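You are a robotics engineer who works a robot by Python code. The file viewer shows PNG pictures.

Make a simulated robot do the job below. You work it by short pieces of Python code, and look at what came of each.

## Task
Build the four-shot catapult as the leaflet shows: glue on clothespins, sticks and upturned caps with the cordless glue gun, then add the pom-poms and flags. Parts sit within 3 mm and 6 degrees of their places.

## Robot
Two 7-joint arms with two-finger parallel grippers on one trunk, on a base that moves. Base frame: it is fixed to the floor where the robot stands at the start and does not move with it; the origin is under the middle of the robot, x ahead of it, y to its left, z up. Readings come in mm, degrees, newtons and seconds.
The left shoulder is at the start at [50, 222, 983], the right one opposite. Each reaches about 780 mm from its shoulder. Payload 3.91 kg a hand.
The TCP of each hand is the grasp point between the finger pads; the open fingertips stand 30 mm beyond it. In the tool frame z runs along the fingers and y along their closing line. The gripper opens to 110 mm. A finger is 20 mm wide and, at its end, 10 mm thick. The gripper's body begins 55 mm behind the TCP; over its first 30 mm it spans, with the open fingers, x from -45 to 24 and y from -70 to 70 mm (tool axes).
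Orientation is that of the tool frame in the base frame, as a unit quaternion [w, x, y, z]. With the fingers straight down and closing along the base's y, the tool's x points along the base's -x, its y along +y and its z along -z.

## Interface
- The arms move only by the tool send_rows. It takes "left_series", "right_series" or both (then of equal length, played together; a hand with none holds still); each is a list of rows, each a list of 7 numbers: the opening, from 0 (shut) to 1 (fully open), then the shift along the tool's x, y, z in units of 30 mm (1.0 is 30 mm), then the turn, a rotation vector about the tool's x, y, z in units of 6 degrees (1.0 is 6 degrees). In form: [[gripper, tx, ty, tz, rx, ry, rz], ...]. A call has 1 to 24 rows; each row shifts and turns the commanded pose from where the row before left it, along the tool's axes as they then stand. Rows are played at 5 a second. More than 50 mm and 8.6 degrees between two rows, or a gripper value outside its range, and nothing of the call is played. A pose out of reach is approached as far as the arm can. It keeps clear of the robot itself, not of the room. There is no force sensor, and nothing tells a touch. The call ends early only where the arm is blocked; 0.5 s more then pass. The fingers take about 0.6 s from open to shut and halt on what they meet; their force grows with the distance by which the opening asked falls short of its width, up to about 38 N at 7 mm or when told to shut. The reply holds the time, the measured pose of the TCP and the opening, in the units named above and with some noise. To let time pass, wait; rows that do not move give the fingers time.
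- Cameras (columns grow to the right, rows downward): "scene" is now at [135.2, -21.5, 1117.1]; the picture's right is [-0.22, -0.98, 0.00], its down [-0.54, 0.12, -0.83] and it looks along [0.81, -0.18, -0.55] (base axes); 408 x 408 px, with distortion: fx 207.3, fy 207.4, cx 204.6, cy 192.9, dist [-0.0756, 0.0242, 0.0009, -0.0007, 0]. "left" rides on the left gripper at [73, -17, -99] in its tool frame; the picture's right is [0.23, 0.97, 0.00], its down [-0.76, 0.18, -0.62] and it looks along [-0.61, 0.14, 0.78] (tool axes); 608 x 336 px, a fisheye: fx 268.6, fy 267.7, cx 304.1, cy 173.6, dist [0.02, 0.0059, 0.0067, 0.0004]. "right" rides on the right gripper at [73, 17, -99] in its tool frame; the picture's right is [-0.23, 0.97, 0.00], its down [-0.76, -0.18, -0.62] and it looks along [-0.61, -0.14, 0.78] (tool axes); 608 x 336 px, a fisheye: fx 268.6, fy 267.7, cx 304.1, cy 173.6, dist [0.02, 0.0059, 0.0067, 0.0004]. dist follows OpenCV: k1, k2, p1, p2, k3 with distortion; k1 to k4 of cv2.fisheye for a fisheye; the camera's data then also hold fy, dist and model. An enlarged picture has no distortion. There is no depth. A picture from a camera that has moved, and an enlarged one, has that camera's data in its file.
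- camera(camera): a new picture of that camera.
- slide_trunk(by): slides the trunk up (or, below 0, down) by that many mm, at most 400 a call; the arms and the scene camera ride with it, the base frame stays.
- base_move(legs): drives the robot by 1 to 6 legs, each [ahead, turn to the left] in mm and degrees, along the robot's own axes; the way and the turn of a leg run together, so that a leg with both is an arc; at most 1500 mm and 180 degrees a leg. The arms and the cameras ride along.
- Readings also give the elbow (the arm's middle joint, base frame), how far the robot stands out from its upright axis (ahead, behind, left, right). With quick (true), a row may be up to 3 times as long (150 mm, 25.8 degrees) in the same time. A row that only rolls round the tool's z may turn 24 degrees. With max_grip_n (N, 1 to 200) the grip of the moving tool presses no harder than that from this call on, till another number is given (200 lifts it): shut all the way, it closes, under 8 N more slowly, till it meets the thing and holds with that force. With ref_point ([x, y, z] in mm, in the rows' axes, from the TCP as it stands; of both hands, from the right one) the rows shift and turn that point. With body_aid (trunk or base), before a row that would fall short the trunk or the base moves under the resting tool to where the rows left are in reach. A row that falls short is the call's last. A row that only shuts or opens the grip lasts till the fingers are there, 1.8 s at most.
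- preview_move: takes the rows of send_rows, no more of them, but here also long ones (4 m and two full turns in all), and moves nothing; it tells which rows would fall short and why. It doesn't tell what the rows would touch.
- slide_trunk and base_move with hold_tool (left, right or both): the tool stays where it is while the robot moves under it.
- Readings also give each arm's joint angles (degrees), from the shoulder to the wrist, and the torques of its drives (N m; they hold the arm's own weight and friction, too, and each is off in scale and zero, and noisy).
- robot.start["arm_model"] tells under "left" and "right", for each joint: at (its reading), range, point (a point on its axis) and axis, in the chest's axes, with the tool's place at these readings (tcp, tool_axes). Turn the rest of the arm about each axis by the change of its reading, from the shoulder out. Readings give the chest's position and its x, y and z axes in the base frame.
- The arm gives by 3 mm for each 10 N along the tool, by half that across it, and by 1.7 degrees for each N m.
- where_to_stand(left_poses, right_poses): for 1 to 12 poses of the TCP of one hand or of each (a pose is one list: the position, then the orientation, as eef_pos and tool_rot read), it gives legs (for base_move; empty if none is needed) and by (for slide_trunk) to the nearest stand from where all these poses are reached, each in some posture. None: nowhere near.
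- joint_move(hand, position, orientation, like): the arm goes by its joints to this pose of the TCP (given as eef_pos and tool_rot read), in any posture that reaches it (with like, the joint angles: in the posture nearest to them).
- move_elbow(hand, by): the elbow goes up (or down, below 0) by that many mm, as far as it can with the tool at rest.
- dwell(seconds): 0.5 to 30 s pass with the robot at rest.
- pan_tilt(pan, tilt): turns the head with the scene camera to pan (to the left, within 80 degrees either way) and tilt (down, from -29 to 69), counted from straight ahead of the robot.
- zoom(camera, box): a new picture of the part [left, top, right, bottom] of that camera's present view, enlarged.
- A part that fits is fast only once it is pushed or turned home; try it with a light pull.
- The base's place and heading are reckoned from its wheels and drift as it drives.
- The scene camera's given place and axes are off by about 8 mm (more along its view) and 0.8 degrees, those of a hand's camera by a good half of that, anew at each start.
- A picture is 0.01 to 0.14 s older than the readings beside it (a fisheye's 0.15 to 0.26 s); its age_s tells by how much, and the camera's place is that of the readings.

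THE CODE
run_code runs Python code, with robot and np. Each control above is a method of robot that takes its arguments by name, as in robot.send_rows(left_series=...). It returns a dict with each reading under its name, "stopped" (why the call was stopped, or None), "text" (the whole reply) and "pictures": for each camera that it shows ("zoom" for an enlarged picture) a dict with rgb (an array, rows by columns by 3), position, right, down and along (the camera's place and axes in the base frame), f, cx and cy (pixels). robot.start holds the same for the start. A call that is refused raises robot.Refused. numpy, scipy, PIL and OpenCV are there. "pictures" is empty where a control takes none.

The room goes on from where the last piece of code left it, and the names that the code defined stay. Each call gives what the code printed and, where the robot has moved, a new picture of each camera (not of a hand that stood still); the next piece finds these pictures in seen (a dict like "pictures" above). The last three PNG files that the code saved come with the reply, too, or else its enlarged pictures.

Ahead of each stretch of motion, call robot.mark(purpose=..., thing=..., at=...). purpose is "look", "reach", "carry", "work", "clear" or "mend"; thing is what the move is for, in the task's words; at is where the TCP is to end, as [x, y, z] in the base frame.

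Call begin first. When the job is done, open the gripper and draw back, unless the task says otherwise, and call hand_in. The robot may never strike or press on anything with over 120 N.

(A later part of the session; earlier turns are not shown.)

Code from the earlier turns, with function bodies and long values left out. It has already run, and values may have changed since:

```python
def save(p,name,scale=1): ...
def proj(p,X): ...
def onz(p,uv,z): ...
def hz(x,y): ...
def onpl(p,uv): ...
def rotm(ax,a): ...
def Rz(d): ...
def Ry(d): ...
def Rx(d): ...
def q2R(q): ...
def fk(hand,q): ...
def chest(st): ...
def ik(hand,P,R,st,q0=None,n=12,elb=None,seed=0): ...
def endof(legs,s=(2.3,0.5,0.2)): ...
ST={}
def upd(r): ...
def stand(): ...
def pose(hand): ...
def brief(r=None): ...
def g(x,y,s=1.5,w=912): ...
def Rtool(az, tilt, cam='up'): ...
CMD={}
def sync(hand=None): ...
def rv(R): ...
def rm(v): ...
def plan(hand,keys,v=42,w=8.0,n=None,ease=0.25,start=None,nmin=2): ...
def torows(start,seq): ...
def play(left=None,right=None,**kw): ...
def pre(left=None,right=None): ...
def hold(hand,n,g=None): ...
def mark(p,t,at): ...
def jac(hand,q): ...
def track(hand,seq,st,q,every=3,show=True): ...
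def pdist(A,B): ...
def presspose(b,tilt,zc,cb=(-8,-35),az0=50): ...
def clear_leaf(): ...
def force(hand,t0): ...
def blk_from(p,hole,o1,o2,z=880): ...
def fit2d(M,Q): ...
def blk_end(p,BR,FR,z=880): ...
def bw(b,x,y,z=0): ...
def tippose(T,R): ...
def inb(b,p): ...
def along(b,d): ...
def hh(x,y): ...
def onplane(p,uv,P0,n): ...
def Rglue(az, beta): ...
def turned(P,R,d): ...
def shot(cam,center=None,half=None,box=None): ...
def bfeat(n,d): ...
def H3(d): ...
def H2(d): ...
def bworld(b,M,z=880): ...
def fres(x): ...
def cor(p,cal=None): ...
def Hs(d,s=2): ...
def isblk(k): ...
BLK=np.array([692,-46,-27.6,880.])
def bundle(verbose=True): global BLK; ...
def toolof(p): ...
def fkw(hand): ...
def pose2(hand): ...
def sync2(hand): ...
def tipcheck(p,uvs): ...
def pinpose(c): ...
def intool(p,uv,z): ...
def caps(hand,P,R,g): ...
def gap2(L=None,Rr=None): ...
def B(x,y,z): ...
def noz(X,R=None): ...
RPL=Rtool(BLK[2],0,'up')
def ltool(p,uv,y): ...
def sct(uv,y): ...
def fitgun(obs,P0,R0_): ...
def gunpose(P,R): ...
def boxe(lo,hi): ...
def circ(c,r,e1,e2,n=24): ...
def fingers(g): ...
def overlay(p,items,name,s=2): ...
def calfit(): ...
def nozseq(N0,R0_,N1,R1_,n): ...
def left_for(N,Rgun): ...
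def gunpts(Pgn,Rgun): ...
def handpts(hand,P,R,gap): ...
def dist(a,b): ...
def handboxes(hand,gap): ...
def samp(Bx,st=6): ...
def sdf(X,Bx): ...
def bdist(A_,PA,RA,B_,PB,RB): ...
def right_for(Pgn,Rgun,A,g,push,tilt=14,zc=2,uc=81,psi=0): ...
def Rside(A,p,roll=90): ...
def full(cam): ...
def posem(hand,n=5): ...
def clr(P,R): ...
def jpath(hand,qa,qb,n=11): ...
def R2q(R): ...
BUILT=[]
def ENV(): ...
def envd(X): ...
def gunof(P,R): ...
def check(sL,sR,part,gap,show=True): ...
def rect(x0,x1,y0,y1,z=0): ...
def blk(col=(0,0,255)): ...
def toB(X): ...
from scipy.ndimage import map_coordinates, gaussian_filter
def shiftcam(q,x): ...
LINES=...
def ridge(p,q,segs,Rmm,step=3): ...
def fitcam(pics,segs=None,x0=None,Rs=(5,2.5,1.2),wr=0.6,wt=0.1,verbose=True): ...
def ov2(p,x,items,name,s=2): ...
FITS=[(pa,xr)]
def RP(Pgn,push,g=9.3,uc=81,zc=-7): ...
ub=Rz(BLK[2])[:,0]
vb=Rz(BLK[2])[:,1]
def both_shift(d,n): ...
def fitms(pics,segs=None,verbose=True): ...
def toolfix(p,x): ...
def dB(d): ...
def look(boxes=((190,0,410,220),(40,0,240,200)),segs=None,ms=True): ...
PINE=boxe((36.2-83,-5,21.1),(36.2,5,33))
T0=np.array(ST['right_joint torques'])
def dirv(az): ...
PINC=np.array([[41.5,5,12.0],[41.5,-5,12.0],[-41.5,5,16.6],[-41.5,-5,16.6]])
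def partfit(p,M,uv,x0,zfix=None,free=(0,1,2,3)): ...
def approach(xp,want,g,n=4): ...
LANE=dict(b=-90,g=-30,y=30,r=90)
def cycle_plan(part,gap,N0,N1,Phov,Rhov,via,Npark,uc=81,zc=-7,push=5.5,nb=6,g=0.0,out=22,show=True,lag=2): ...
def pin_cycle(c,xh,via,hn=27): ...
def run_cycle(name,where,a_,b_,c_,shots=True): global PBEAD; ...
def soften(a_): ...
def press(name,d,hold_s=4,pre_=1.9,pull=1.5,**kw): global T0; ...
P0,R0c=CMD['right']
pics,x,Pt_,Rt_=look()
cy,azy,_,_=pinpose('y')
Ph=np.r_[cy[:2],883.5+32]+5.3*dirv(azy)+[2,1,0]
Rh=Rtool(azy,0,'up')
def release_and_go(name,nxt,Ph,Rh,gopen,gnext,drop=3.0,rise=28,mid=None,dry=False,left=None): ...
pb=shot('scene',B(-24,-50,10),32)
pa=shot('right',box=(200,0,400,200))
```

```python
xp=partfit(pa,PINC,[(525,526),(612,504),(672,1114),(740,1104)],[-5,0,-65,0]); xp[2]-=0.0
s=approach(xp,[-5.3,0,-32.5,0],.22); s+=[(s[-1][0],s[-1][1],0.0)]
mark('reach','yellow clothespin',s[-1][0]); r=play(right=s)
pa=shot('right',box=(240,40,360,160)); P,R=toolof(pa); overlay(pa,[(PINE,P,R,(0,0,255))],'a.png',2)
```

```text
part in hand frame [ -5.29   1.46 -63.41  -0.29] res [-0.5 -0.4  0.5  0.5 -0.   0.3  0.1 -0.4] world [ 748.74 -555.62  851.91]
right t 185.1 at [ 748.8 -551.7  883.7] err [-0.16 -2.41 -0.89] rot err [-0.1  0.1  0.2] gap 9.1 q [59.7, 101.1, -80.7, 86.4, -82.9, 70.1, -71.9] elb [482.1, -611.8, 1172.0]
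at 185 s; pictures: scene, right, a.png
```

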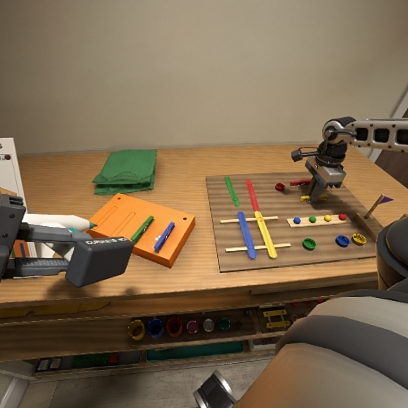

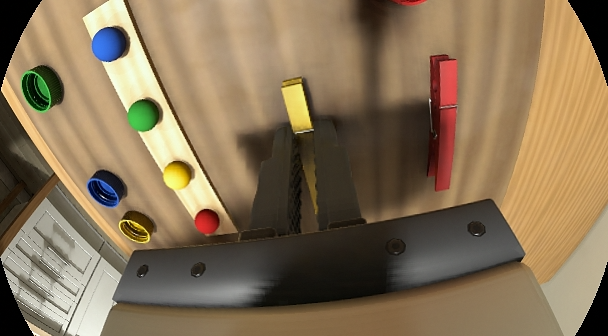

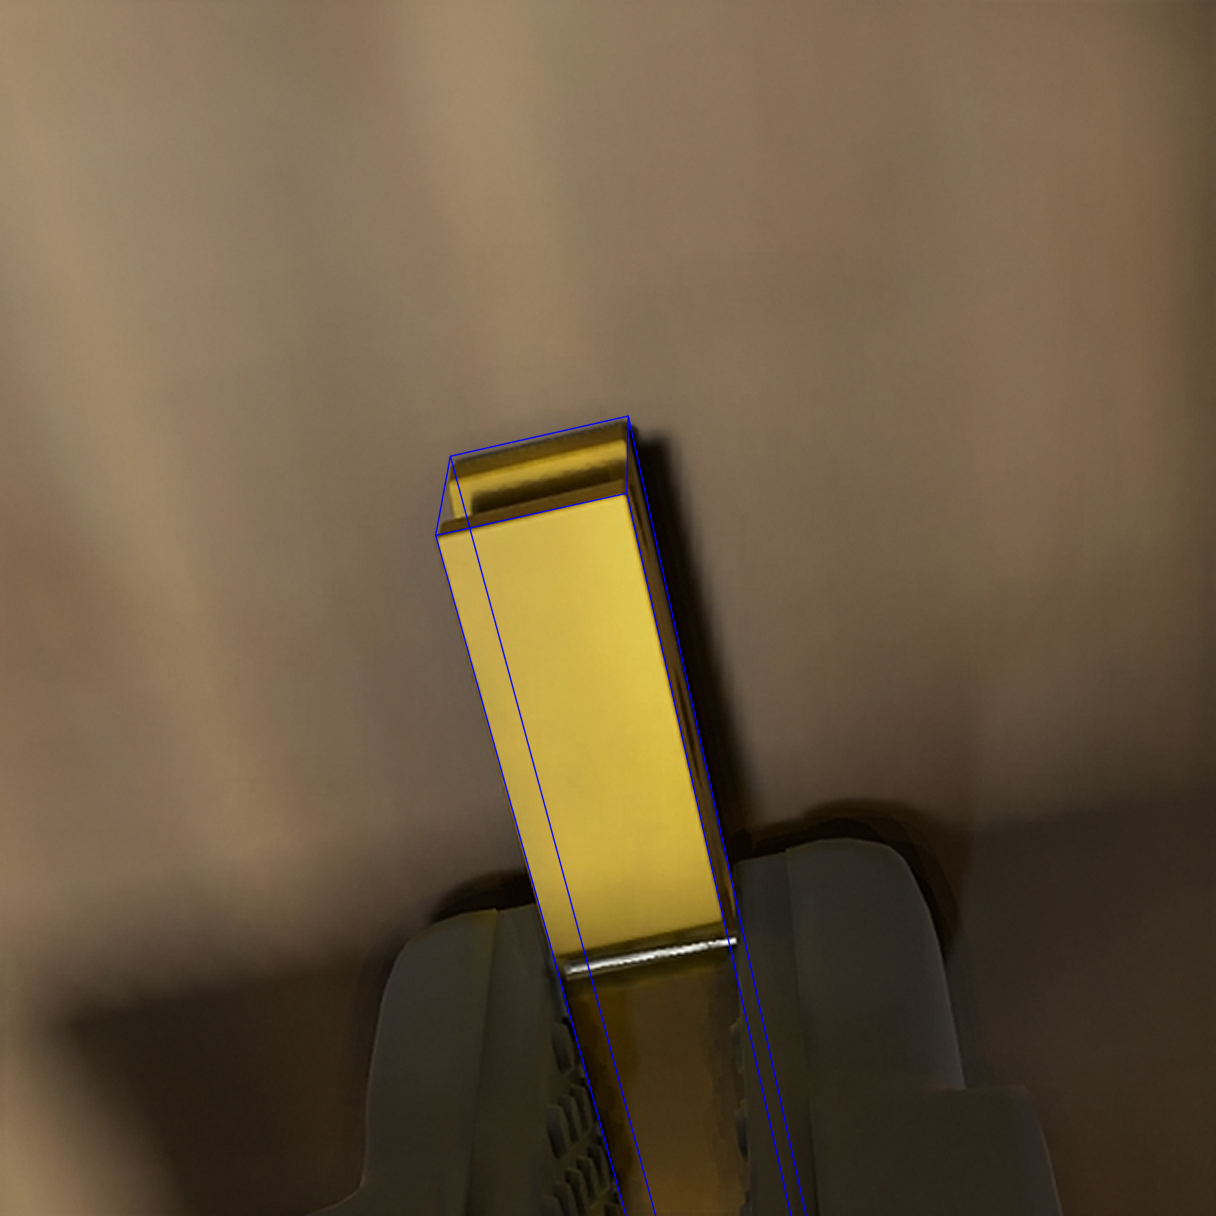

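```python
OFFR=np.array([5.0,4.2,-0.2])
def pin_cycle(c,xh,via,hn=27):
    y=LANE[c]; Phov=B(-23.95-xh[0],y-xh[1],-xh[2]+7)+dB(OFFR)
    a_,b_,c_,o_=cycle_plan('pin',9.3,B(-37,y-1,hn),B(-9,y-1,hn),Phov,RPL,via,B(-95,min(y+45,100),78),nb=5)
    return soften(a_),b_,c_,o_
def okclr(o,m=5): return np.delete(o,4,1).min()>=m
xh=np.array([-5.3,0,-32.5,0]); P0,R0c=CMD['right']
a_,b_,c_,o_=pin_cycle('y',xh,[(P0+[0,3,35],None,0),(P0+[-18,90,75],Rtool(60,0,'up'),0),(np.array([700,-230,975.]),Rtool(-10,0,'up'),0)])
t=robot.preview_move(left_series=torows(CMD['left'],a_[0][-24:]),right_series=torows(CMD['right'],a_[1][-24:]))['text']; print(t)
if okclr(o_) and 'every row' in t:
    run_cycle('yellow clothespin','the yellow outline',a_,b_,c_)
    xb=fitms([PBEAD]); ov2(PBEAD,xb,[blk()],'b.png',1)
    pics,x,Pt_,Rt_=look(); ov2(pics[0],x,[blk(),(PINE,Pt_,Rt_,(0,255,0))],'a.png',1)
```

```text
gun-env      77  77  77  77  77  77  77  77  77  77  77  77  77  77  77  77  77  77  68  46  30  25  23  23  23  23  23  23  23  31  52  69  75  79  79  79  79  79
fing-env     26  50  66  78  85  89  92  95  97  99  99  99  87  70  65  51  43  40  32  32  40  40  40  40  38  33  28  26  25  25  25  25  25  21  19  24  14   9
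part-env     23  47  63  75  82  86  89  92  94  96  98  99  93  72  62  48  38  31  18  10  14  14  14  14  12   9   9   9   9   9   9  10  10  11  22  17  10   6
fing-gun     99  99  99  99  99  99  99  99  99  99  99  99  99  99  99  99  99  82  59  23  21  14  12  12  12  12  12  12  12  23  21  49  78  88  85  82  76  72
fing-trig    99  99  99  99  99  99  99  99  99  99  99  99  99  99  99  99  99  99  86  36   4  -2  -4  -4  -4  -4  -4  -4  -4   6  32  74  99  99  99  99  99  99
part-gun     99  99  99  99  99  99  99  99  99  99  99  99  99  99  99  99  99  70  39  12  10   8   7   7   7   7   7   7   7  10  22  31  54  78  71  67  69  71
body-gun     99  99  99  99  99  99  99  99  99  99  99  99  99  99  99  99  99  89  54  32  23  23  23  23  23  23  23  23  23  23  22  37  67  80  79  64  50  43
fing-Lhand   99  99  99  99  99  99  99  99  99  99  99  99  99  99  99  99  99  99  74  30  14  11  10  10  10  10  10  10  10  15  29  65  96  99  99  99  99  99
body-Lhand   99  99  99  99  99  99  99  99  99  99  99  99  99  99  99  99  99  99  74  32  17  17  17  17  17  17  17  17  17  17  22  59  97  99  99  99  99  97
rows 23 6 9 track err 0.0 0.0 [  64.   37.  -53.  111.  100.  -73. -100.] [ 90.  26. -97.  80. -89.  83. 113.]
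every row is in reach
left t 190.4 at [545.9 -21.6 994.2] err [-0.29  0.15 -0.21] rot err [ 0.2 -0.3  0.2] gap 26.7 q [43.2, 11.6, -38.0, 108.4, 72.0, -89.1, -98.9] elb [266.1, 184.8, 943.9]
right t 190.4 at [591.5 -34.8 949.7] err [-1.58 -4.7  -2.67] rot err [ 0.1 -0.1  0.3] gap 9.1 q [67.2, 39.2, -65.6, 99.1, -81.0, 85.3, 123.3] elb [636.1, -370.6, 1062.2]
left t 192.1 at [569.5 -33.9 996.2] err [-1.63  0.57  1.79] rot err [ 0.1 -0.2  0.4] gap 26.7 q [46.0, 8.0, -39.8, 102.8, 70.5, -87.8, -99.6] elb [284.7, 176.6, 953.8]
right t 192.1 at [615.4 -46.7 952.1] err [-2.62 -3.88 -0.27] rot err [ 0.1 -0.1  0.3] gap 9.1 q [67.5, 40.8, -64.8, 95.7, -79.6, 87.0, 118.7] elb [633.0, -378.8, 1064.0]
left t 194.3 at [ 515.5   45.4 1046.5] err [ 0.08 -0.18  1.09] rot err [ 0.  -0.3  0.1] gap 26.7 q [46.8, 18.4, -27.4, 110.8, 83.2, -97.5, -99.1] elb [253.5, 219.6, 968.0]
right t 194.3 at [689.8 -13.3 917.8] err [-0.83 -2.47 -1.37] rot err [-0.3 -0.2  0.2] gap 9.1 q [77.3, 26.2, -78.3, 79.2, -102.4, 93.9, 110.7] elb [638.0, -297.9, 1095.4]
fit (np.int64(105), array([-5.87,  1.12,  0.01, -0.1 , -0.07,  0.09]))
fit (np.int64(146), array([-3.03,  0.56,  1.2 ,  0.19,  1.8 , -0.18]))
TCP in block [-18.02  30.28  39.35] rot [-0.33  0.36  0.2 ] cmd [-13.65  34.2   39.3 ]
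at 194 s; pictures: scene, right, left, b.png, a.png
```

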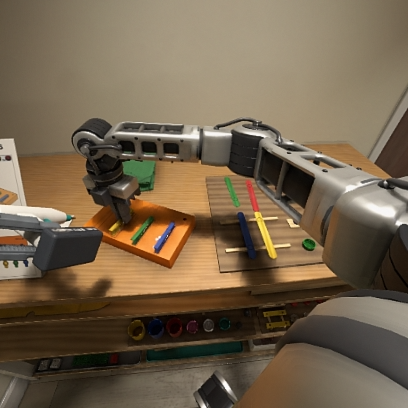

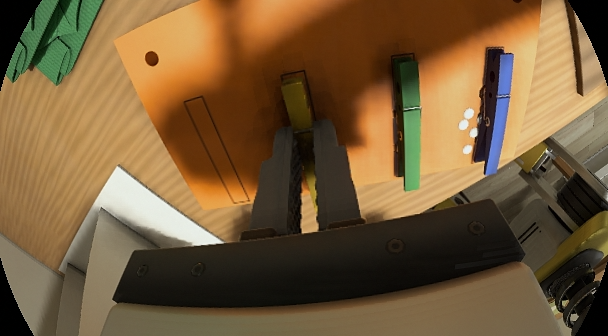

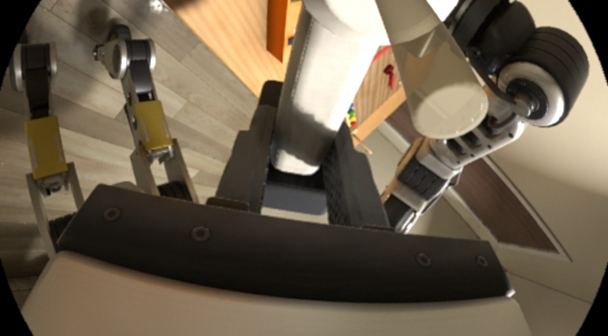

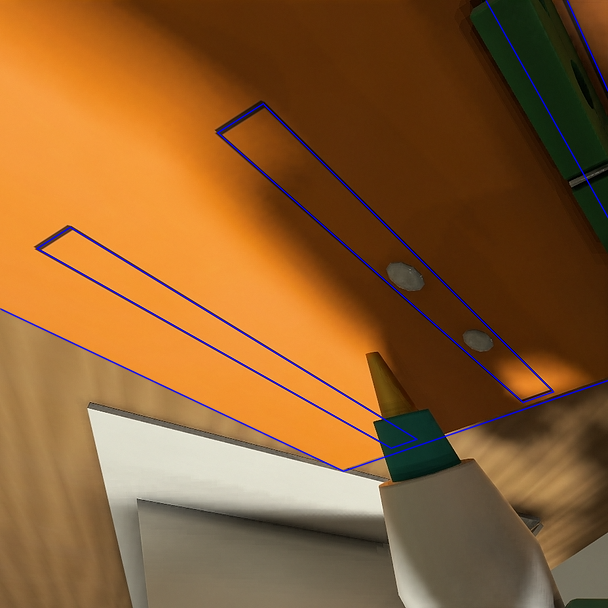

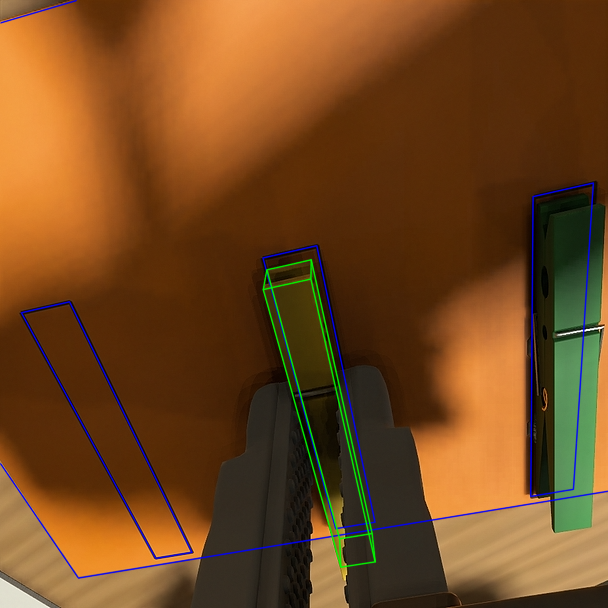

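```python
qb=shiftcam(cor(PBEAD),xb); print('dabs',[toB(onz(qb,uv,BLK[3]+0.8)) for uv in ((405,276),(478,341))])
def press(name,d,hold_s=4,pre_=1.9,up=5.0,fmin=2.0,**kw):
    global T0
    T0=np.array(ST['right_joint torques']); P0,R0c=CMD['right']; Rn=kw.get('R',R0c); d=np.array(d,float); lk=kw.get('lk',look)
    Pe=P0+dB(d)+[0,0,-pre_]; mark('work',name,Pe)
    s=plan('right',[(P0+dB(d*[1,1,.45]),Rn),(Pe,Rn)],n=4); play(right=s)
    F1=force('right',T0); P1=lk()[2]; print('press force',F1)
    if F1[2]<fmin: print('NO CONTACT?'); return False
    upd(robot.dwell(seconds=hold_s))
    if up:
        play(right=plan('right',[(Pe+[0,0,up],Rn)],n=2)); F2=force('right',T0); o=lk(); P2=o[2]; print('pull force',F2,'rise',round(P2[2]-P1[2],2))
        ov2(o[0][0],o[1],[blk()],'a.png',1)
        return P2[2]-P1[2]<0.6
    return True
ok=press('yellow clothespin',[-1.0,-0.9,32.2-39.35]); print(ok)
```

```text
dabs [array([-16.09,  30.18,   0.8 ]), array([-39.27,  29.43,   0.8 ])]
right t 195.4 at [687.1 -14.2 913.6] err [-2.23 -3.02  3.48] rot err [-0.1 -0.1  0.1] gap 9.1 q [76.7, 26.2, -78.4, 79.2, -102.7, 93.4, 110.8] elb [640.1, -296.2, 1091.4]
fit (np.int64(129), array([-5.5 ,  1.66,  0.06, -0.22,  0.05,  0.5 ]))
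TCP in block [-19.28  29.41  33.53] rot [-0.16 -0.16  0.33] cmd [-14.65  33.3   30.25]
press force [-2.06 -5.15 10.9 ]
right t 200.0 at [687.2 -14.1 913.6] err [-2.13 -2.92 -1.52] rot err [-0.2 -0.1  0.1] gap 9.1 q [76.8, 26.3, -78.4, 79.4, -102.7, 93.5, 110.9] elb [640.1, -296.2, 1091.4]
fit (np.int64(127), array([-5.58,  1.47, -0.07,  0.  , -0.  ,  0.59]))
TCP in block [-19.28  29.48  33.43] rot [-0.2  -0.14  0.35] cmd [-14.65  33.3   35.25]
pull force [-0.67 -3.18 -0.74] rise -0.1
True
at 200 s; pictures: scene, right, a.png
```

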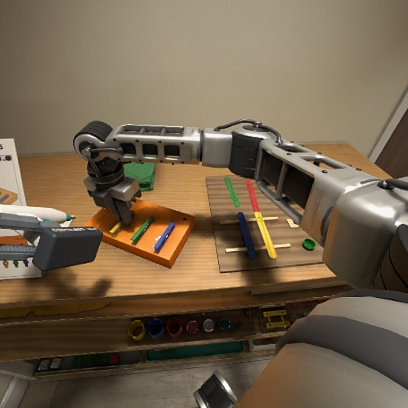

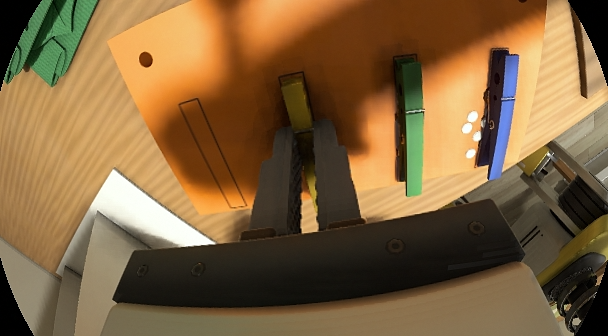

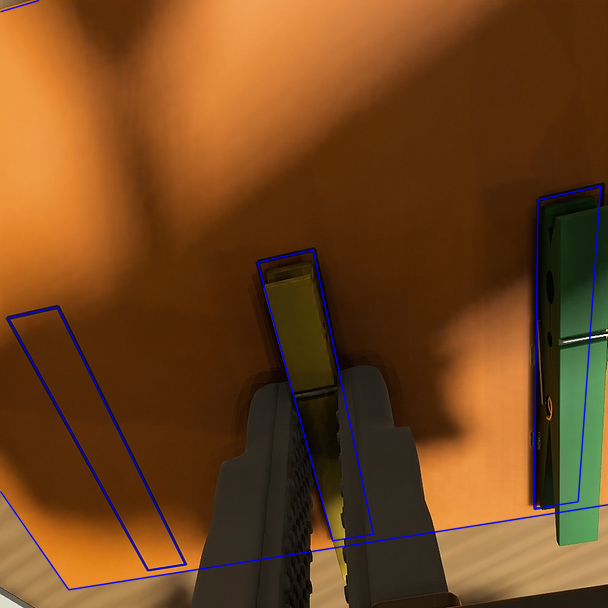

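```python
P0,R0c=CMD['right']
play(right=plan('right',[(P0+[0,0,1.4],R0c)],n=2)); print(force('right',T0)); pics,x,Pt_,Rt_=look()
if toB(Pt_)[2]<34.0:
    BUILT.append(((-66,25,0),(18,35,17)))
    cr,azr,_,_=pinpose('r'); print(cr,azr)
    Ph=np.r_[cr[:2],883.5+32]+5.3*dirv(azr)+[1,1,0]; Rh=Rtool(azr,0,'up')
    _=release_and_go('yellow clothespin','red clothespin',Ph,Rh,.24,.27)
    pb=shot('scene',B(-24,0,10),36); overlay(pb,[blk()],'b.png',2)
    pa=shot('right',box=(200,0,400,200)); save(pa,'a.png',2)
```

```text
right t 200.5 at [686.9 -13.8 913.6] err [-2.43 -2.62 -2.92] rot err [-0.2 -0.1  0.2] gap 9.1 q [76.8, 26.3, -78.4, 79.6, -102.7, 93.5, 111.0] elb [640.1, -296.2, 1091.4]
[ 2.52 -0.58 -4.75]
fit (np.int64(127), array([-5.17,  1.3 , -0.04, -0.22,  0.07,  0.37]))
TCP in block [-19.28  29.49  33.45] rot [-0.21 -0.14  0.35] cmd [-14.65  33.3   36.65]
[ 827.8  -556.26  865.3 ] 89.71790703547954
end q [ 83.  87. -92.  64. -86.  82. -80.] 0.0
min clr [ 77.  30.  30.  88. 135.  88.  79. 152. 113.]
20 every row is in reach
right t 201.2 at [686.6 -14.5 914.1] err [-2.73 -3.32  0.58] rot err [-0.1 -0.1  0.2] gap 26.2 q [76.8, 26.5, -78.4, 79.8, -102.7, 93.5, 111.0] elb [638.6, -299.0, 1087.8]
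right t 205.6 at [ 828.1 -555.8  916.9] err [-0.73 -5.84  1.4 ] rot err [ 0.2 -0.   0.2] gap 29.7 q [65.8, 85.7, -72.2, 60.9, -88.2, 83.6, -82.5] elb [545.5, -571.8, 1141.1]
at 206 s; pictures: scene, right, b.png, a.png
```

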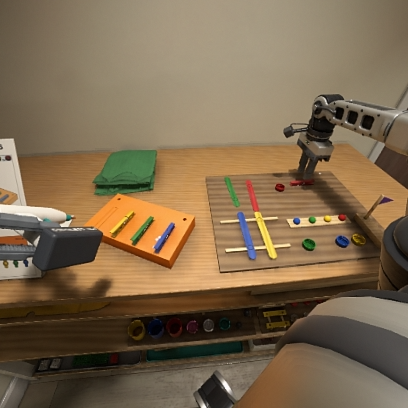

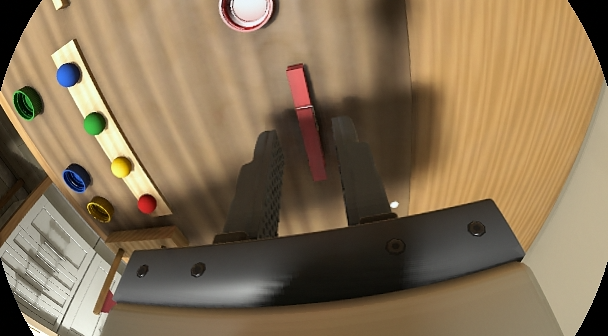

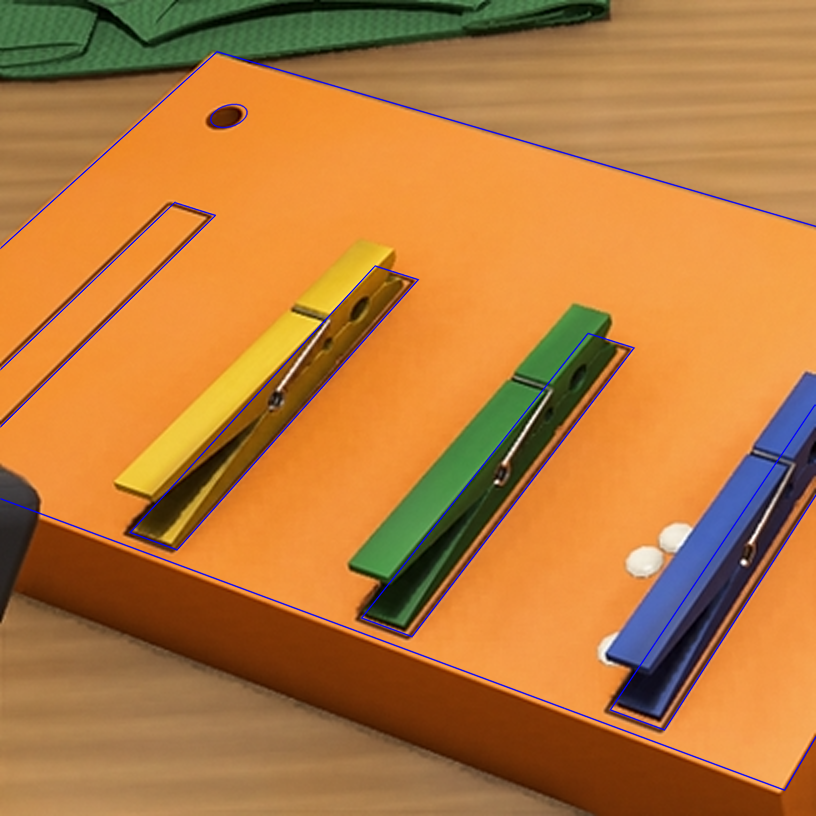

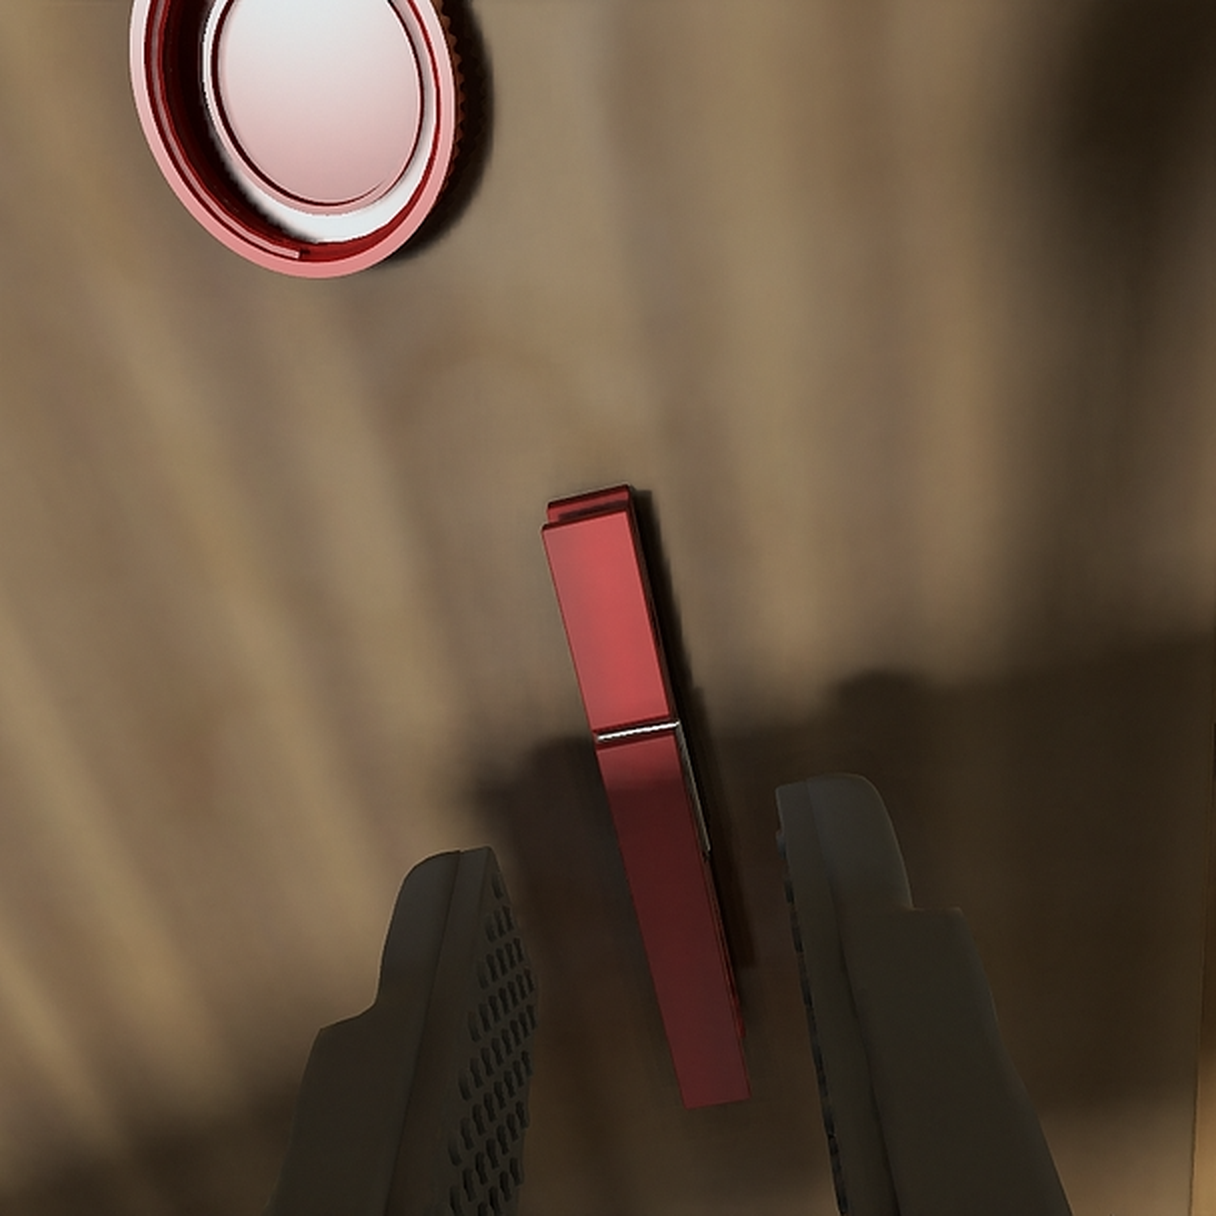

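```python
xp=partfit(pa,PINC,[(542,533),(628,511),(686,1109),(751,1099)],[-5,0,-65,0])
s=approach(xp,[-5.3,0,-32.5,0],.22); s+=[(s[-1][0],s[-1][1],0.0)]
mark('reach','red clothespin',s[-1][0]); r=play(right=s)
pa=shot('right',box=(240,40,360,160)); P,R=toolof(pa); overlay(pa,[(PINE,P,R,(0,0,255))],'a.png',2)
```

```text
part in hand frame [ -7.23  -0.01 -66.36  -0.05] res [-0.3 -0.5  0.2  0.5 -0.5  0.3  0.6 -0.4] world [ 829.73 -561.01  850.54]
right t 207.3 at [ 828.1 -554.7  882.1] err [-0.73 -2.81  0.46] rot err [0.2 0.2 0.1] gap 9.1 q [61.6, 84.5, -74.3, 59.8, -85.7, 77.8, -82.8] elb [547.5, -566.9, 1130.0]
at 207 s; pictures: scene, right, a.png
```

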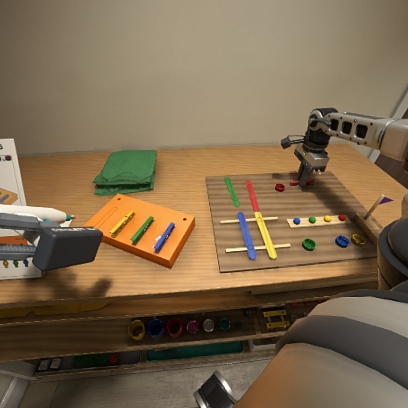

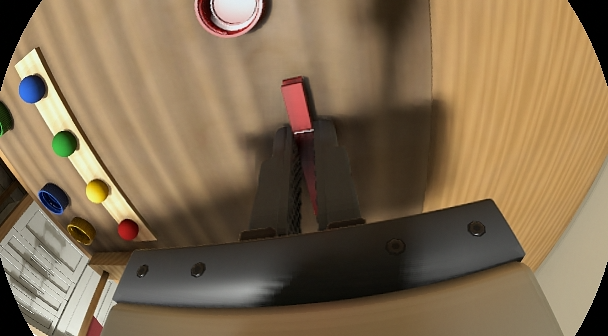

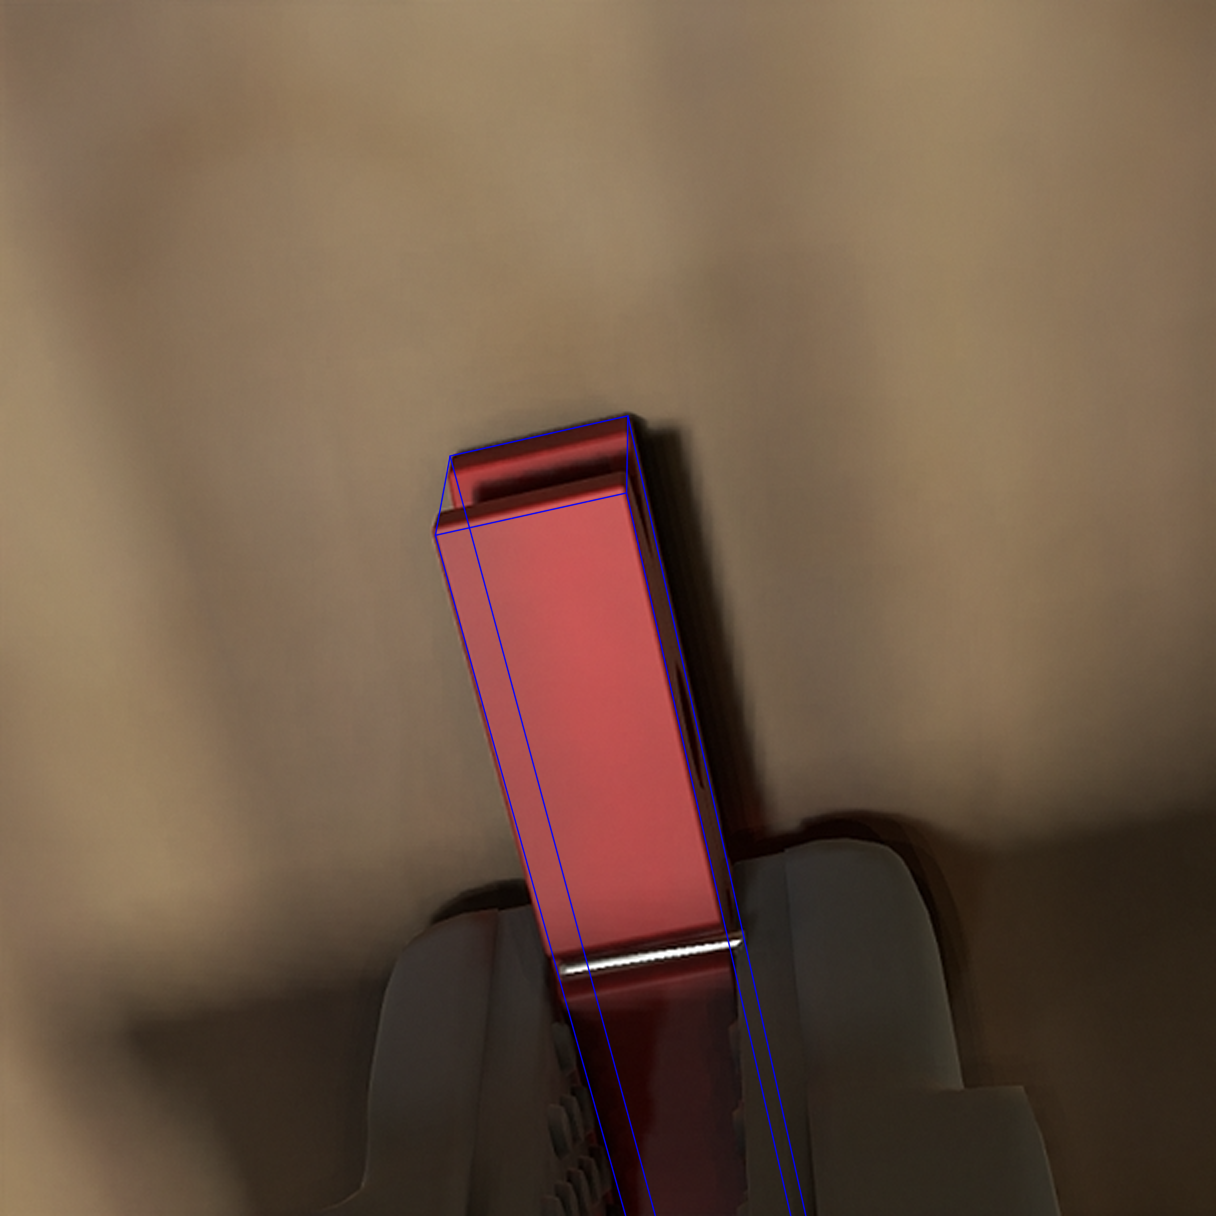

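```python
xh=np.array([-4.9,0,-32.3,0])
def edgepts():
    E=[]
    for x in np.arange(-64,65,4.): E+=[((x,125,0),(0,1,0)),((x,-125,0),(0,-1,0))]
    for y in np.arange(-120,121,5.): E+=[((69.75,y,0),(1,0,0)),((-69.75,y,0),(-1,0,0))]
    for y in (105,-105):
        for t in np.arange(0,360,20): d=dirv(t); E.append((np.array([50,y,0])+4.5*d,-d))
    return [(np.array(a,float),np.array(b,float)) for a,b in E]
EDG=edgepts()
def isorange(c): return c[0]>25 and 0.3<c[1]/c[0]<0.72 and c[2]/c[0]<0.42
def steps(p,q,Rmm):
    if '_lg' not in p: p['_sm']=gaussian_filter(p['rgb'].astype(float),(0.7,0.7,0)); p['_lg']=np.log(p['_sm']+12)
    lg=p['_lg']; H_,W_=lg.shape[:2]; out=[]; Rb=Rz(BLK[2]); t=np.arange(-Rmm-1.2,Rmm+1.21,0.1)
    for a,n in EDG:
        x=bworld(BLK,a,BLK[3]); nn=Rb@n
        if (x-q['position'])@q['along']<20: continue
        u=proj(q,x+np.outer(t,nn))
        if u.min()<2 or u[:,0].max()>W_-3 or u[:,1].max()>H_-3: continue
        pr=np.stack([map_coordinates(lg[...,c],[u[:,1],u[:,0]],order=1) for c in range(3)],1); k=5
        g_=np.linalg.norm(pr[2*k:]-pr[:-2*k],axis=1); g_[:7]=0; g_[-7:]=0; i=g_.argmax()
        if g_[i]<0.22 or i<=7 or i>=len(g_)-8: continue
        cin=np.exp(pr[max(0,i+k-11)])-12
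        if not isorange(cin): continue
        dd=np.linalg.norm(np.diff(pr[i-2:i+2*k+3],axis=0),axis=1)**2; tc=(dd*(t[i-2:i+2*k+2]+.05)).sum()/dd.sum()
        d=np.cross(nn,[0,0,1]); uc=proj(q,x+tc*nn); tg=proj(q,x+tc*nn+d)-uc; nr=np.array([-tg[1],tg[0]])/np.linalg.norm(tg)
        out.append((x,uc,nr,np.linalg.norm(x-q['position'])/q['f']))
    return out
_ridge0=ridge if '_ridge0' not in globals() else _ridge0
def ridge(p,q,segs,Rmm,step=3): return _ridge0(p,q,segs,Rmm,step)+steps(p,q,Rmm)
import time as _t; t0=_t.time()
x_=fitms(pics); print(_t.time()-t0); P,R=toolfix(pics[0],x_); print(toB(P))
qq=shiftcam(cor(pics[1]),x_); o=steps(pics[1],qq,1.2)+steps(pics[0],shiftcam(cor(pics[0]),x_),1.2)*0
print([(tuple(np.round(toB(k[0])[:2]).astype(int).tolist()),np.round((onz(qq,k[1],BLK[3])-k[0])@Rz(BLK[2]),2)[:2].tolist()) for k in o][::3])
```

```text
fit (np.int64(189), array([-6.5 ,  0.59, -0.5 ,  1.1 , -1.19,  0.  ]))
5.231468915939331
[-19.85  29.28  32.92]
[((-56, 125), [-0.01, -0.39]), ((-44, 125), [-0.01, -0.29]), ((-32, 125), [-0.01, -0.21]), ((-20, 125), [-0.01, -0.25]), ((-8, 125), [-0.01, -0.17]), ((4, 125), [-0.01, -0.15]), ((16, 125), [-0.01, -0.19]), ((28, 125), [-0.01, -0.57]), ((40, 125), [-0.01, 0.02]), ((52, 125), [-0.01, 0.01]), ((64, 125), [-0.01, -0.0]), ((70, 10), [0.01, -0.01]), ((70, 35), [0.07, -0.01]), ((70, 50), [0.11, -0.01]), ((70, 65), [0.06, -0.01]), ((70, 80), [0.05, -0.01]), ((70, 95), [0.07, -0.0]), ((70, 110), [0.06, -0.0]), ((55, 105), [-0.22, -0.0]), ((52, 109), [-0.19, -0.32]), ((48, 109), [0.11, -0.2]), ((45, 105), [0.01, -0.0]), ((48, 101), [-0.04, -0.05]), ((52, 101), [-0.02, 0.02])]
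at 207 s; pictures: none, as the robot has not moved
```

```python
def edgeres(pl_,x):
    D={}
    for p in pl_:
        qq=shiftcam(cor(p),x)
        for k in steps(p,qq,1.5):
            b=toB(k[0]); e=(onz(qq,k[1],BLK[3])-k[0])@Rz(BLK[2])
            key='L' if b[1]>124 else 'R' if b[1]<-124 else 'back' if b[0]>69 else 'front' if b[0]<-69 else 'hole'
            D.setdefault(key,[]).append(e[:2])
    print({k:(len(v),np.round(np.median(v,0),2).tolist()) for k,v in D.items()})
edgeres(pics,x); edgeres([PBEAD],xb); edgeres([FITS[0][0]],FITS[0][1])
ps_=[shot('scene',B(0,y,0),30) for y in (-70,60)]
_r=ridge; ridge=_ridge0; xs=fitcam(ps_,wr=3,wt=.3); ridge=_r; edgeres(ps_,xs)
```

```text
{'L': (39, [-0.01, -0.51]), 'front': (17, [0.13, 0.0]), 'back': (23, [0.44, -0.01]), 'hole': (18, [0.11, -0.16])}
{'L': (20, [0.02, -0.37]), 'front': (15, [1.27, 0.01])}
{'L': (4, [-0.0, -1.44]), 'R': (22, [-0.01, -0.09]), 'front': (35, [0.42, -0.02])}
fitcam n [31, 74] x [ 1.03 -0.44 -0.85 -0.06 -0.01 -0.03] mad 0.071
{'R': (32, [-0.04, -0.15]), 'back': (23, [-0.25, -0.03]), 'front': (25, [-0.41, -0.02]), 'hole': (36, [-0.3, -0.09]), 'L': (22, [-0.06, -0.29])}
at 207 s; pictures: 545_zoom.png, 547_zoom.png
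```

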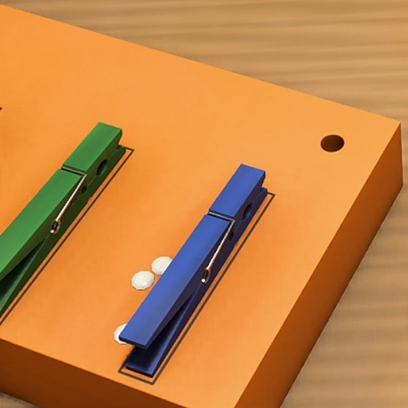

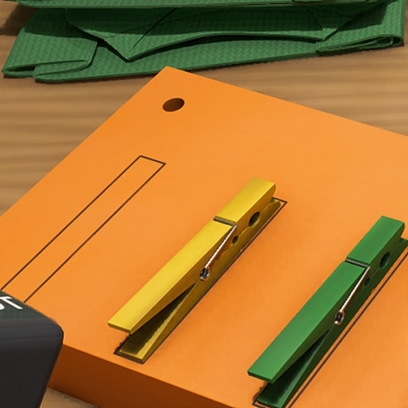

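```python
EDG=[(np.array([70.1 if a[0]>69 else -69.9 if a[0]<-69 else a[0],a[1],0.]),n) for a,n in edgepts()]
EDG=[(a+[0,0,-0.25],n) for a,n in EDG]
fitcam.__defaults__=(None,None,(5,2.5,1.2),1.2,0.08,True)
P,R=toolfix(pics[0],fitms(pics)); print(toB(P))
P0,R0c=CMD['right']
a_,b_,c_,o_=pin_cycle('r',xh,[(P0+[0,3,35],None,0),(P0+[-22,90,75],Rtool(65,0,'up'),0),(np.array([735,-200,978.]),Rtool(-5,0,'up'),0)])
def prev2(a_):
    st=int(np.ceil(len(a_[0])/24)); f=lambda s:s[::-1][::st][::-1]
    return robot.preview_move(left_series=torows(CMD['left'],f(a_[0])),right_series=torows(CMD['right'],f(a_[1])))['text']
t=prev2((a_[0]+b_[0]+c_[0],a_[1]+b_[1]+c_[1])); print(t)
if okclr(o_) and 'every row' in t:
    run_cycle('red clothespin','the red outline',a_,b_,c_)
    xb=fitms([PBEAD]); ov2(PBEAD,xb,[blk()],'b.png',1)
    pics,x,Pt_,Rt_=look(boxes=((190,0,410,220),(360,0,560,200))); ov2(pics[0],x,[blk(),(PINE,Pt_,Rt_,(0,255,0))],'a.png',1)
```

```text
fit (np.int64(210), array([-5.81,  0.94, -0.09,  0.32, -0.54,  0.13]))
[-19.52  29.35  33.34]
gun-env      77  77  77  77  77  77  77  77  77  77  77  77  77  77  77  77  77  77  68  46  30  25  23  23  23  23  23  23  23  31  49  68  75  79  79  79  79  79
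fing-env     23  47  65  78  85  89  93  96  99  99  99  95  79  70  67  52  43  41  32  32  40  40  40  40  38  33  28  26  25  25  25  25  25  21  19  23  14   9
part-env     20  44  62  75  82  86  90  93  96  99  99  91  69  64  53  49  38  31  17  10  14  14  14  14  12   9   9   9   9   9   9  10  10  11  22  17  10   6
fing-gun     99  99  99  99  99  99  99  99  99  99  99  99  99  99  99  99  99  82  59  23  21  14  12  12  12  12  12  12  12  22  20  45  56  66  70  72  71  69
fing-trig    99  99  99  99  99  99  99  99  99  99  99  99  99  99  99  99  99  99  86  36   4  -2  -4  -4  -4  -4  -4  -4  -4   5  29  69  99  99  99  99  99  99
part-gun     99  99  99  99  99  99  99  99  99  99  99  99  99  99  99  99  99  70  39  12  10   8   7   7   7   7   7   7   7  10  21  34  52  46  42  47  56  61
body-gun     99  99  99  99  99  99  99  99  99  99  99  99  99  99  99  99  99  89  54  32  23  23  23  23  23  23  23  23  23  23  22  36  67  78  68  55  44  38
fing-Lhand   99  99  99  99  99  99  99  99  99  99  99  99  99  99  99  99  99  99  74  30  14  11  10  10  10  10  10  10  10  14  26  61  95  99  99  99  99  99
body-Lhand   99  99  99  99  99  99  99  99  99  99  99  99  99  99  99  99  99  99  74  32  17  17  17  17  17  17  17  17  17  17  22  54  92  99  99  99  99  99
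rows 23 6 9 track err 0.0 0.0 [  64.   37.  -52.  107.  102.  -75. -104.] [  90.   13. -100.   57.  -85.   82.  103.]
every row is in reach
left t 212.5 at [573.4  30.8 995.7] err [-0.05 -0.9   1.29] rot err [ 0.1 -0.2  0.1] gap 26.7 q [46.5, 13.0, -33.7, 97.9, 76.1, -90.6, -108.5] elb [270.4, 200.0, 960.4]
right t 212.5 at [617.6  21.2 951.7] err [-2.74 -2.15 -0.67] rot err [ 0.1 -0.   0.2] gap 9.1 q [72.9, 28.8, -69.7, 82.4, -80.1, 85.4, 117.9] elb [638.5, -312.3, 1078.1]
left t 214.0 at [598.5  19.4 993.9] err [ 0.11  0.42 -0.51] rot err [ 0.1 -0.2  0.1] gap 26.7 q [49.3, 9.2, -35.8, 92.0, 74.5, -89.1, -109.5] elb [289.1, 183.8, 966.6]
right t 214.0 at [643.8   7.7 952.5] err [-1.48 -2.93  0.13] rot err [ 0.  -0.1  0.2] gap 9.1 q [73.1, 30.4, -69.0, 79.1, -79.3, 87.0, 113.5] elb [639.0, -316.9, 1077.0]
left t 216.3 at [ 526.3   67.3 1044.9] err [-0.48 -0.55 -0.51] rot err [ 0.1 -0.2  0.1] gap 26.7 q [48.7, 19.5, -26.9, 105.7, 84.7, -97.6, -103.2] elb [251.0, 223.4, 975.5]
right t 216.3 at [716.5  41.  918.1] err [-1.04 -1.8  -0.87] rot err [-0.1 -0.1  0.3] gap 9.1 q [82.1, 13.9, -82.9, 57.4, -99.4, 90.2, 102.2] elb [625.7, -232.8, 1112.5]
fit (np.int64(84), array([-8.05,  2.06,  0.35, -0.05,  0.15,  0.03]))
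fit (np.int64(53), array([-4.26,  1.26,  0.38, -0.39,  1.53, -0.1 ]))
TCP in block [-19.07  90.41  38.42] rot [-0.22  0.26  0.24] cmd [-14.05  94.2   39.1 ]
at 216 s; pictures: scene, right, left, b.png, a.png
```

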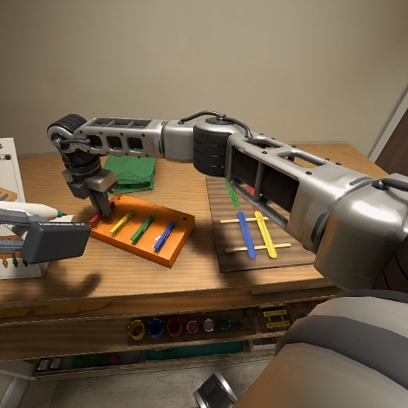

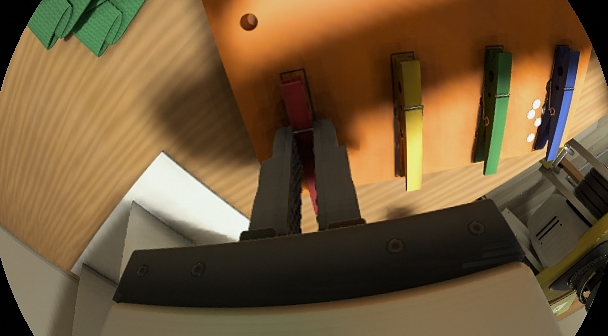

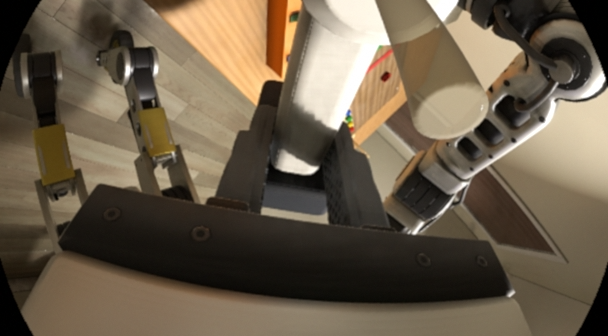

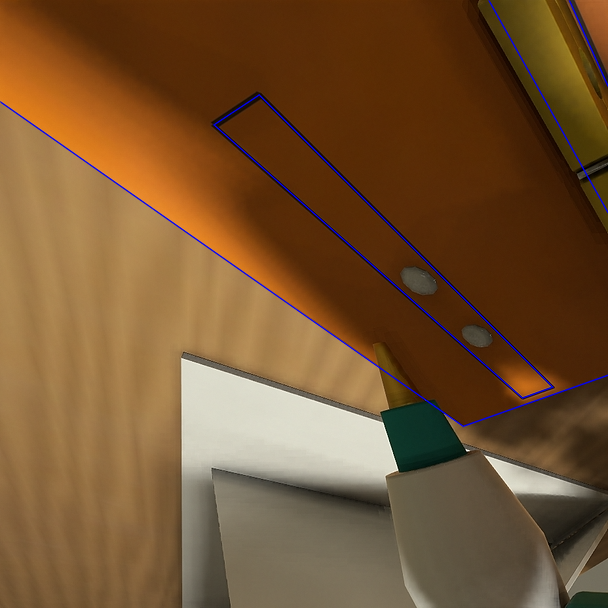

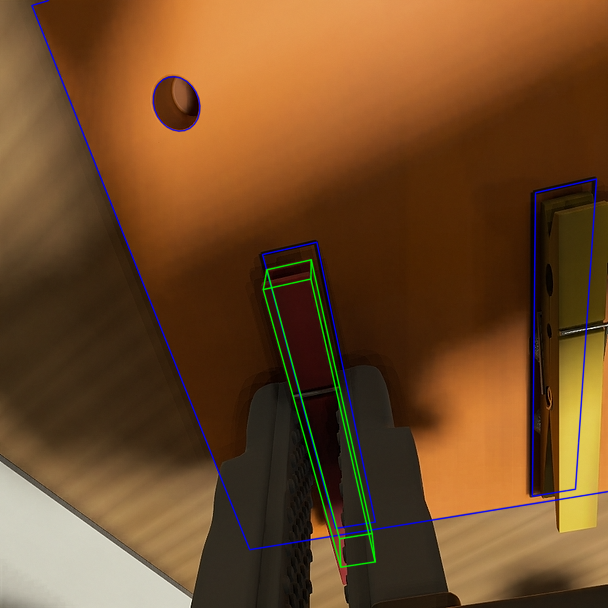

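```python
qb=shiftcam(cor(PBEAD),xb); print('dabs',[toB(onz(qb,uv,BLK[3]+0.8)) for uv in ((419,280),(477,336))])
def press(name,z0,d,hold_s=4,pre_=1.9,pull=3.0,boxes=((190,0,410,220),(360,0,560,200)),R=None):
    global T0,PEN
    T0=np.array(ST['right_joint torques']); P0,R0c=CMD['right']; Rn=R0c if R is None else R; d=np.array(d,float)
    Pe=P0+dB(d)+[0,0,-pre_]; mark('work',name,Pe)
    s=plan('right',[(P0+dB(d*[1,1,.45]),Rn),(Pe,Rn)],n=4); play(right=s)
    F1=force('right',T0); o=look(boxes); P1=o[2]; PEN=toB(P1)[2]-(z0+d[2]-pre_); print('press force',F1,'short by',round(PEN,2)); ov2(o[0][0],o[1],[blk()],'a.png',1)
    if F1[2]<2.0 and PEN<0.9: print('NO CONTACT?'); return False
    upd(robot.dwell(seconds=hold_s))
    if pull:
        play(right=plan('right',[(Pe+[0,0,PEN+pull],Rn)],n=2)); F2=force('right',T0); o=look(boxes); P2=o[2]; print('pull force',F2,'rise',round(P2[2]-P1[2],2))
        ov2(o[0][0],o[1],[blk()],'a.png',1)
        return P2[2]-P1[2]<0.6
    return True
ok=press('red clothespin',38.42,[0,-0.5,32.1-38.42]); print(ok)
```

```text
dabs [array([-19.69,  89.03,   0.8 ]), array([-39.41,  89.42,   0.8 ])]
right t 217.2 at [714.9  39.9 911.1] err [-2.41 -2.45  0.35] rot err [0.1 0.1 0.2] gap 9.1 q [81.4, 14.0, -83.2, 57.4, -99.6, 89.4, 102.2] elb [623.1, -237.5, 1109.6]
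fit (np.int64(57), array([-2.88,  0.37, -0.39,  0.13,  0.73, -0.51]))
TCP in block [-19.12  90.51  32.35] rot [0.05 0.07 0.1 ] cmd [-14.05  93.7   30.88]
press force [-1.78 -2.26  3.51] short by 2.15
right t 222.1 at [716.3  40.7 912.4] err [-1.01 -1.65 -3.5 ] rot err [ 0.2 -0.2  0.1] gap 9.1 q [81.5, 14.3, -83.1, 58.0, -99.6, 89.5, 102.6] elb [626.7, -235.2, 1107.3]
fit (np.int64(53), array([ 2.36, -5.32,  7.56, -1.01,  0.01, -0.22]))
TCP in block [-9.81 86.42 41.8 ] rot [ 0.04 -0.24  0.21] cmd [-14.05  93.7   36.03]
pull force [ 0.27 -0.21 -5.51] rise 9.44
False
at 222 s; pictures: scene, right, a.png
```

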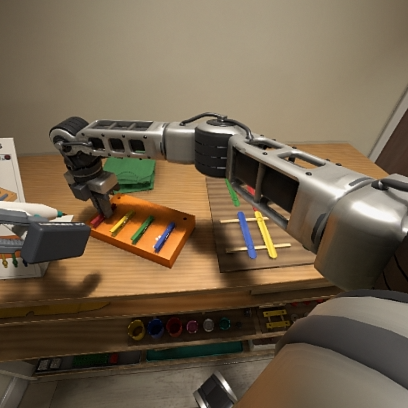

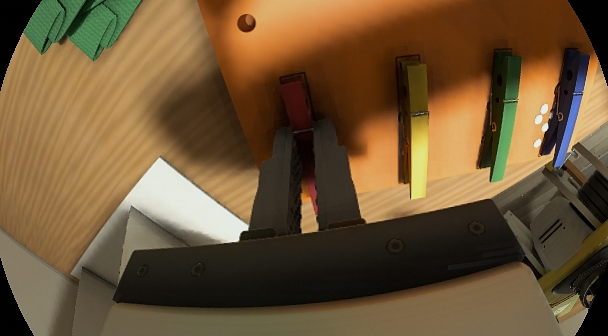

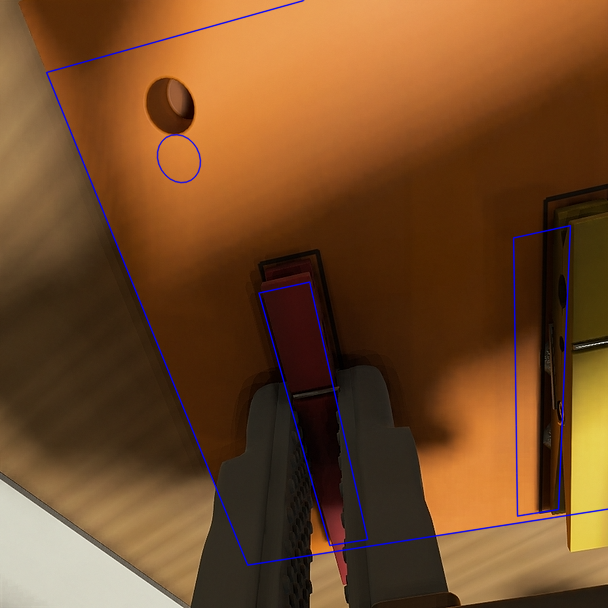

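```python
XM=np.array([-4.5,1.3,0,0,0,0.])
def fitms(pics,segs=None,verbose=True):
    segs=segs or LINES; best=None; qs=[cor(p) for p in pics]
    for dx,dy in ((0,0),(-2,0),(2,0),(0,-2),(0,2)):
        x=fitcam(pics,segs,x0=XM+np.r_[dx*ub+dy*vb,0,0,0],Rs=(2.5,1.5,1.0),verbose=False)
        sc=0
        for p,q in zip(pics,qs):
            o=ridge(p,shiftcam(q,x),segs,0.8)
            if len(o)>1:
                u=proj(shiftcam(q,x),np.array([k[0] for k in o])); e=((u-np.array([k[1] for k in o]))*np.array([k[2] for k in o])).sum(1)*np.array([k[3] for k in o]); sc+=(np.abs(e)<0.25).sum()
        sc-=0.5*np.sum((x-XM)[:3]**2)
        if best is None or sc>best[0]: best=(sc,x)
    if verbose: print('fit',round(best[0]),best[1])
    return best[1]
BX=((200,0,400,200),(380,20,520,160))
pics,x,Pt_,Rt_=look(BX); ov2(pics[0],x,[blk()],'a.png',1); ov2(pics[1],x,[blk()],'b.png',1)
```

```text
fit 57 [-4.69  2.52 -3.65 -0.57  0.2  -1.07]
TCP in block [-19.77  90.7   30.75] rot [ 0.13 -0.14 -0.03] cmd [-14.05  93.7   36.03]
at 222 s; pictures: a.png, b.png
```

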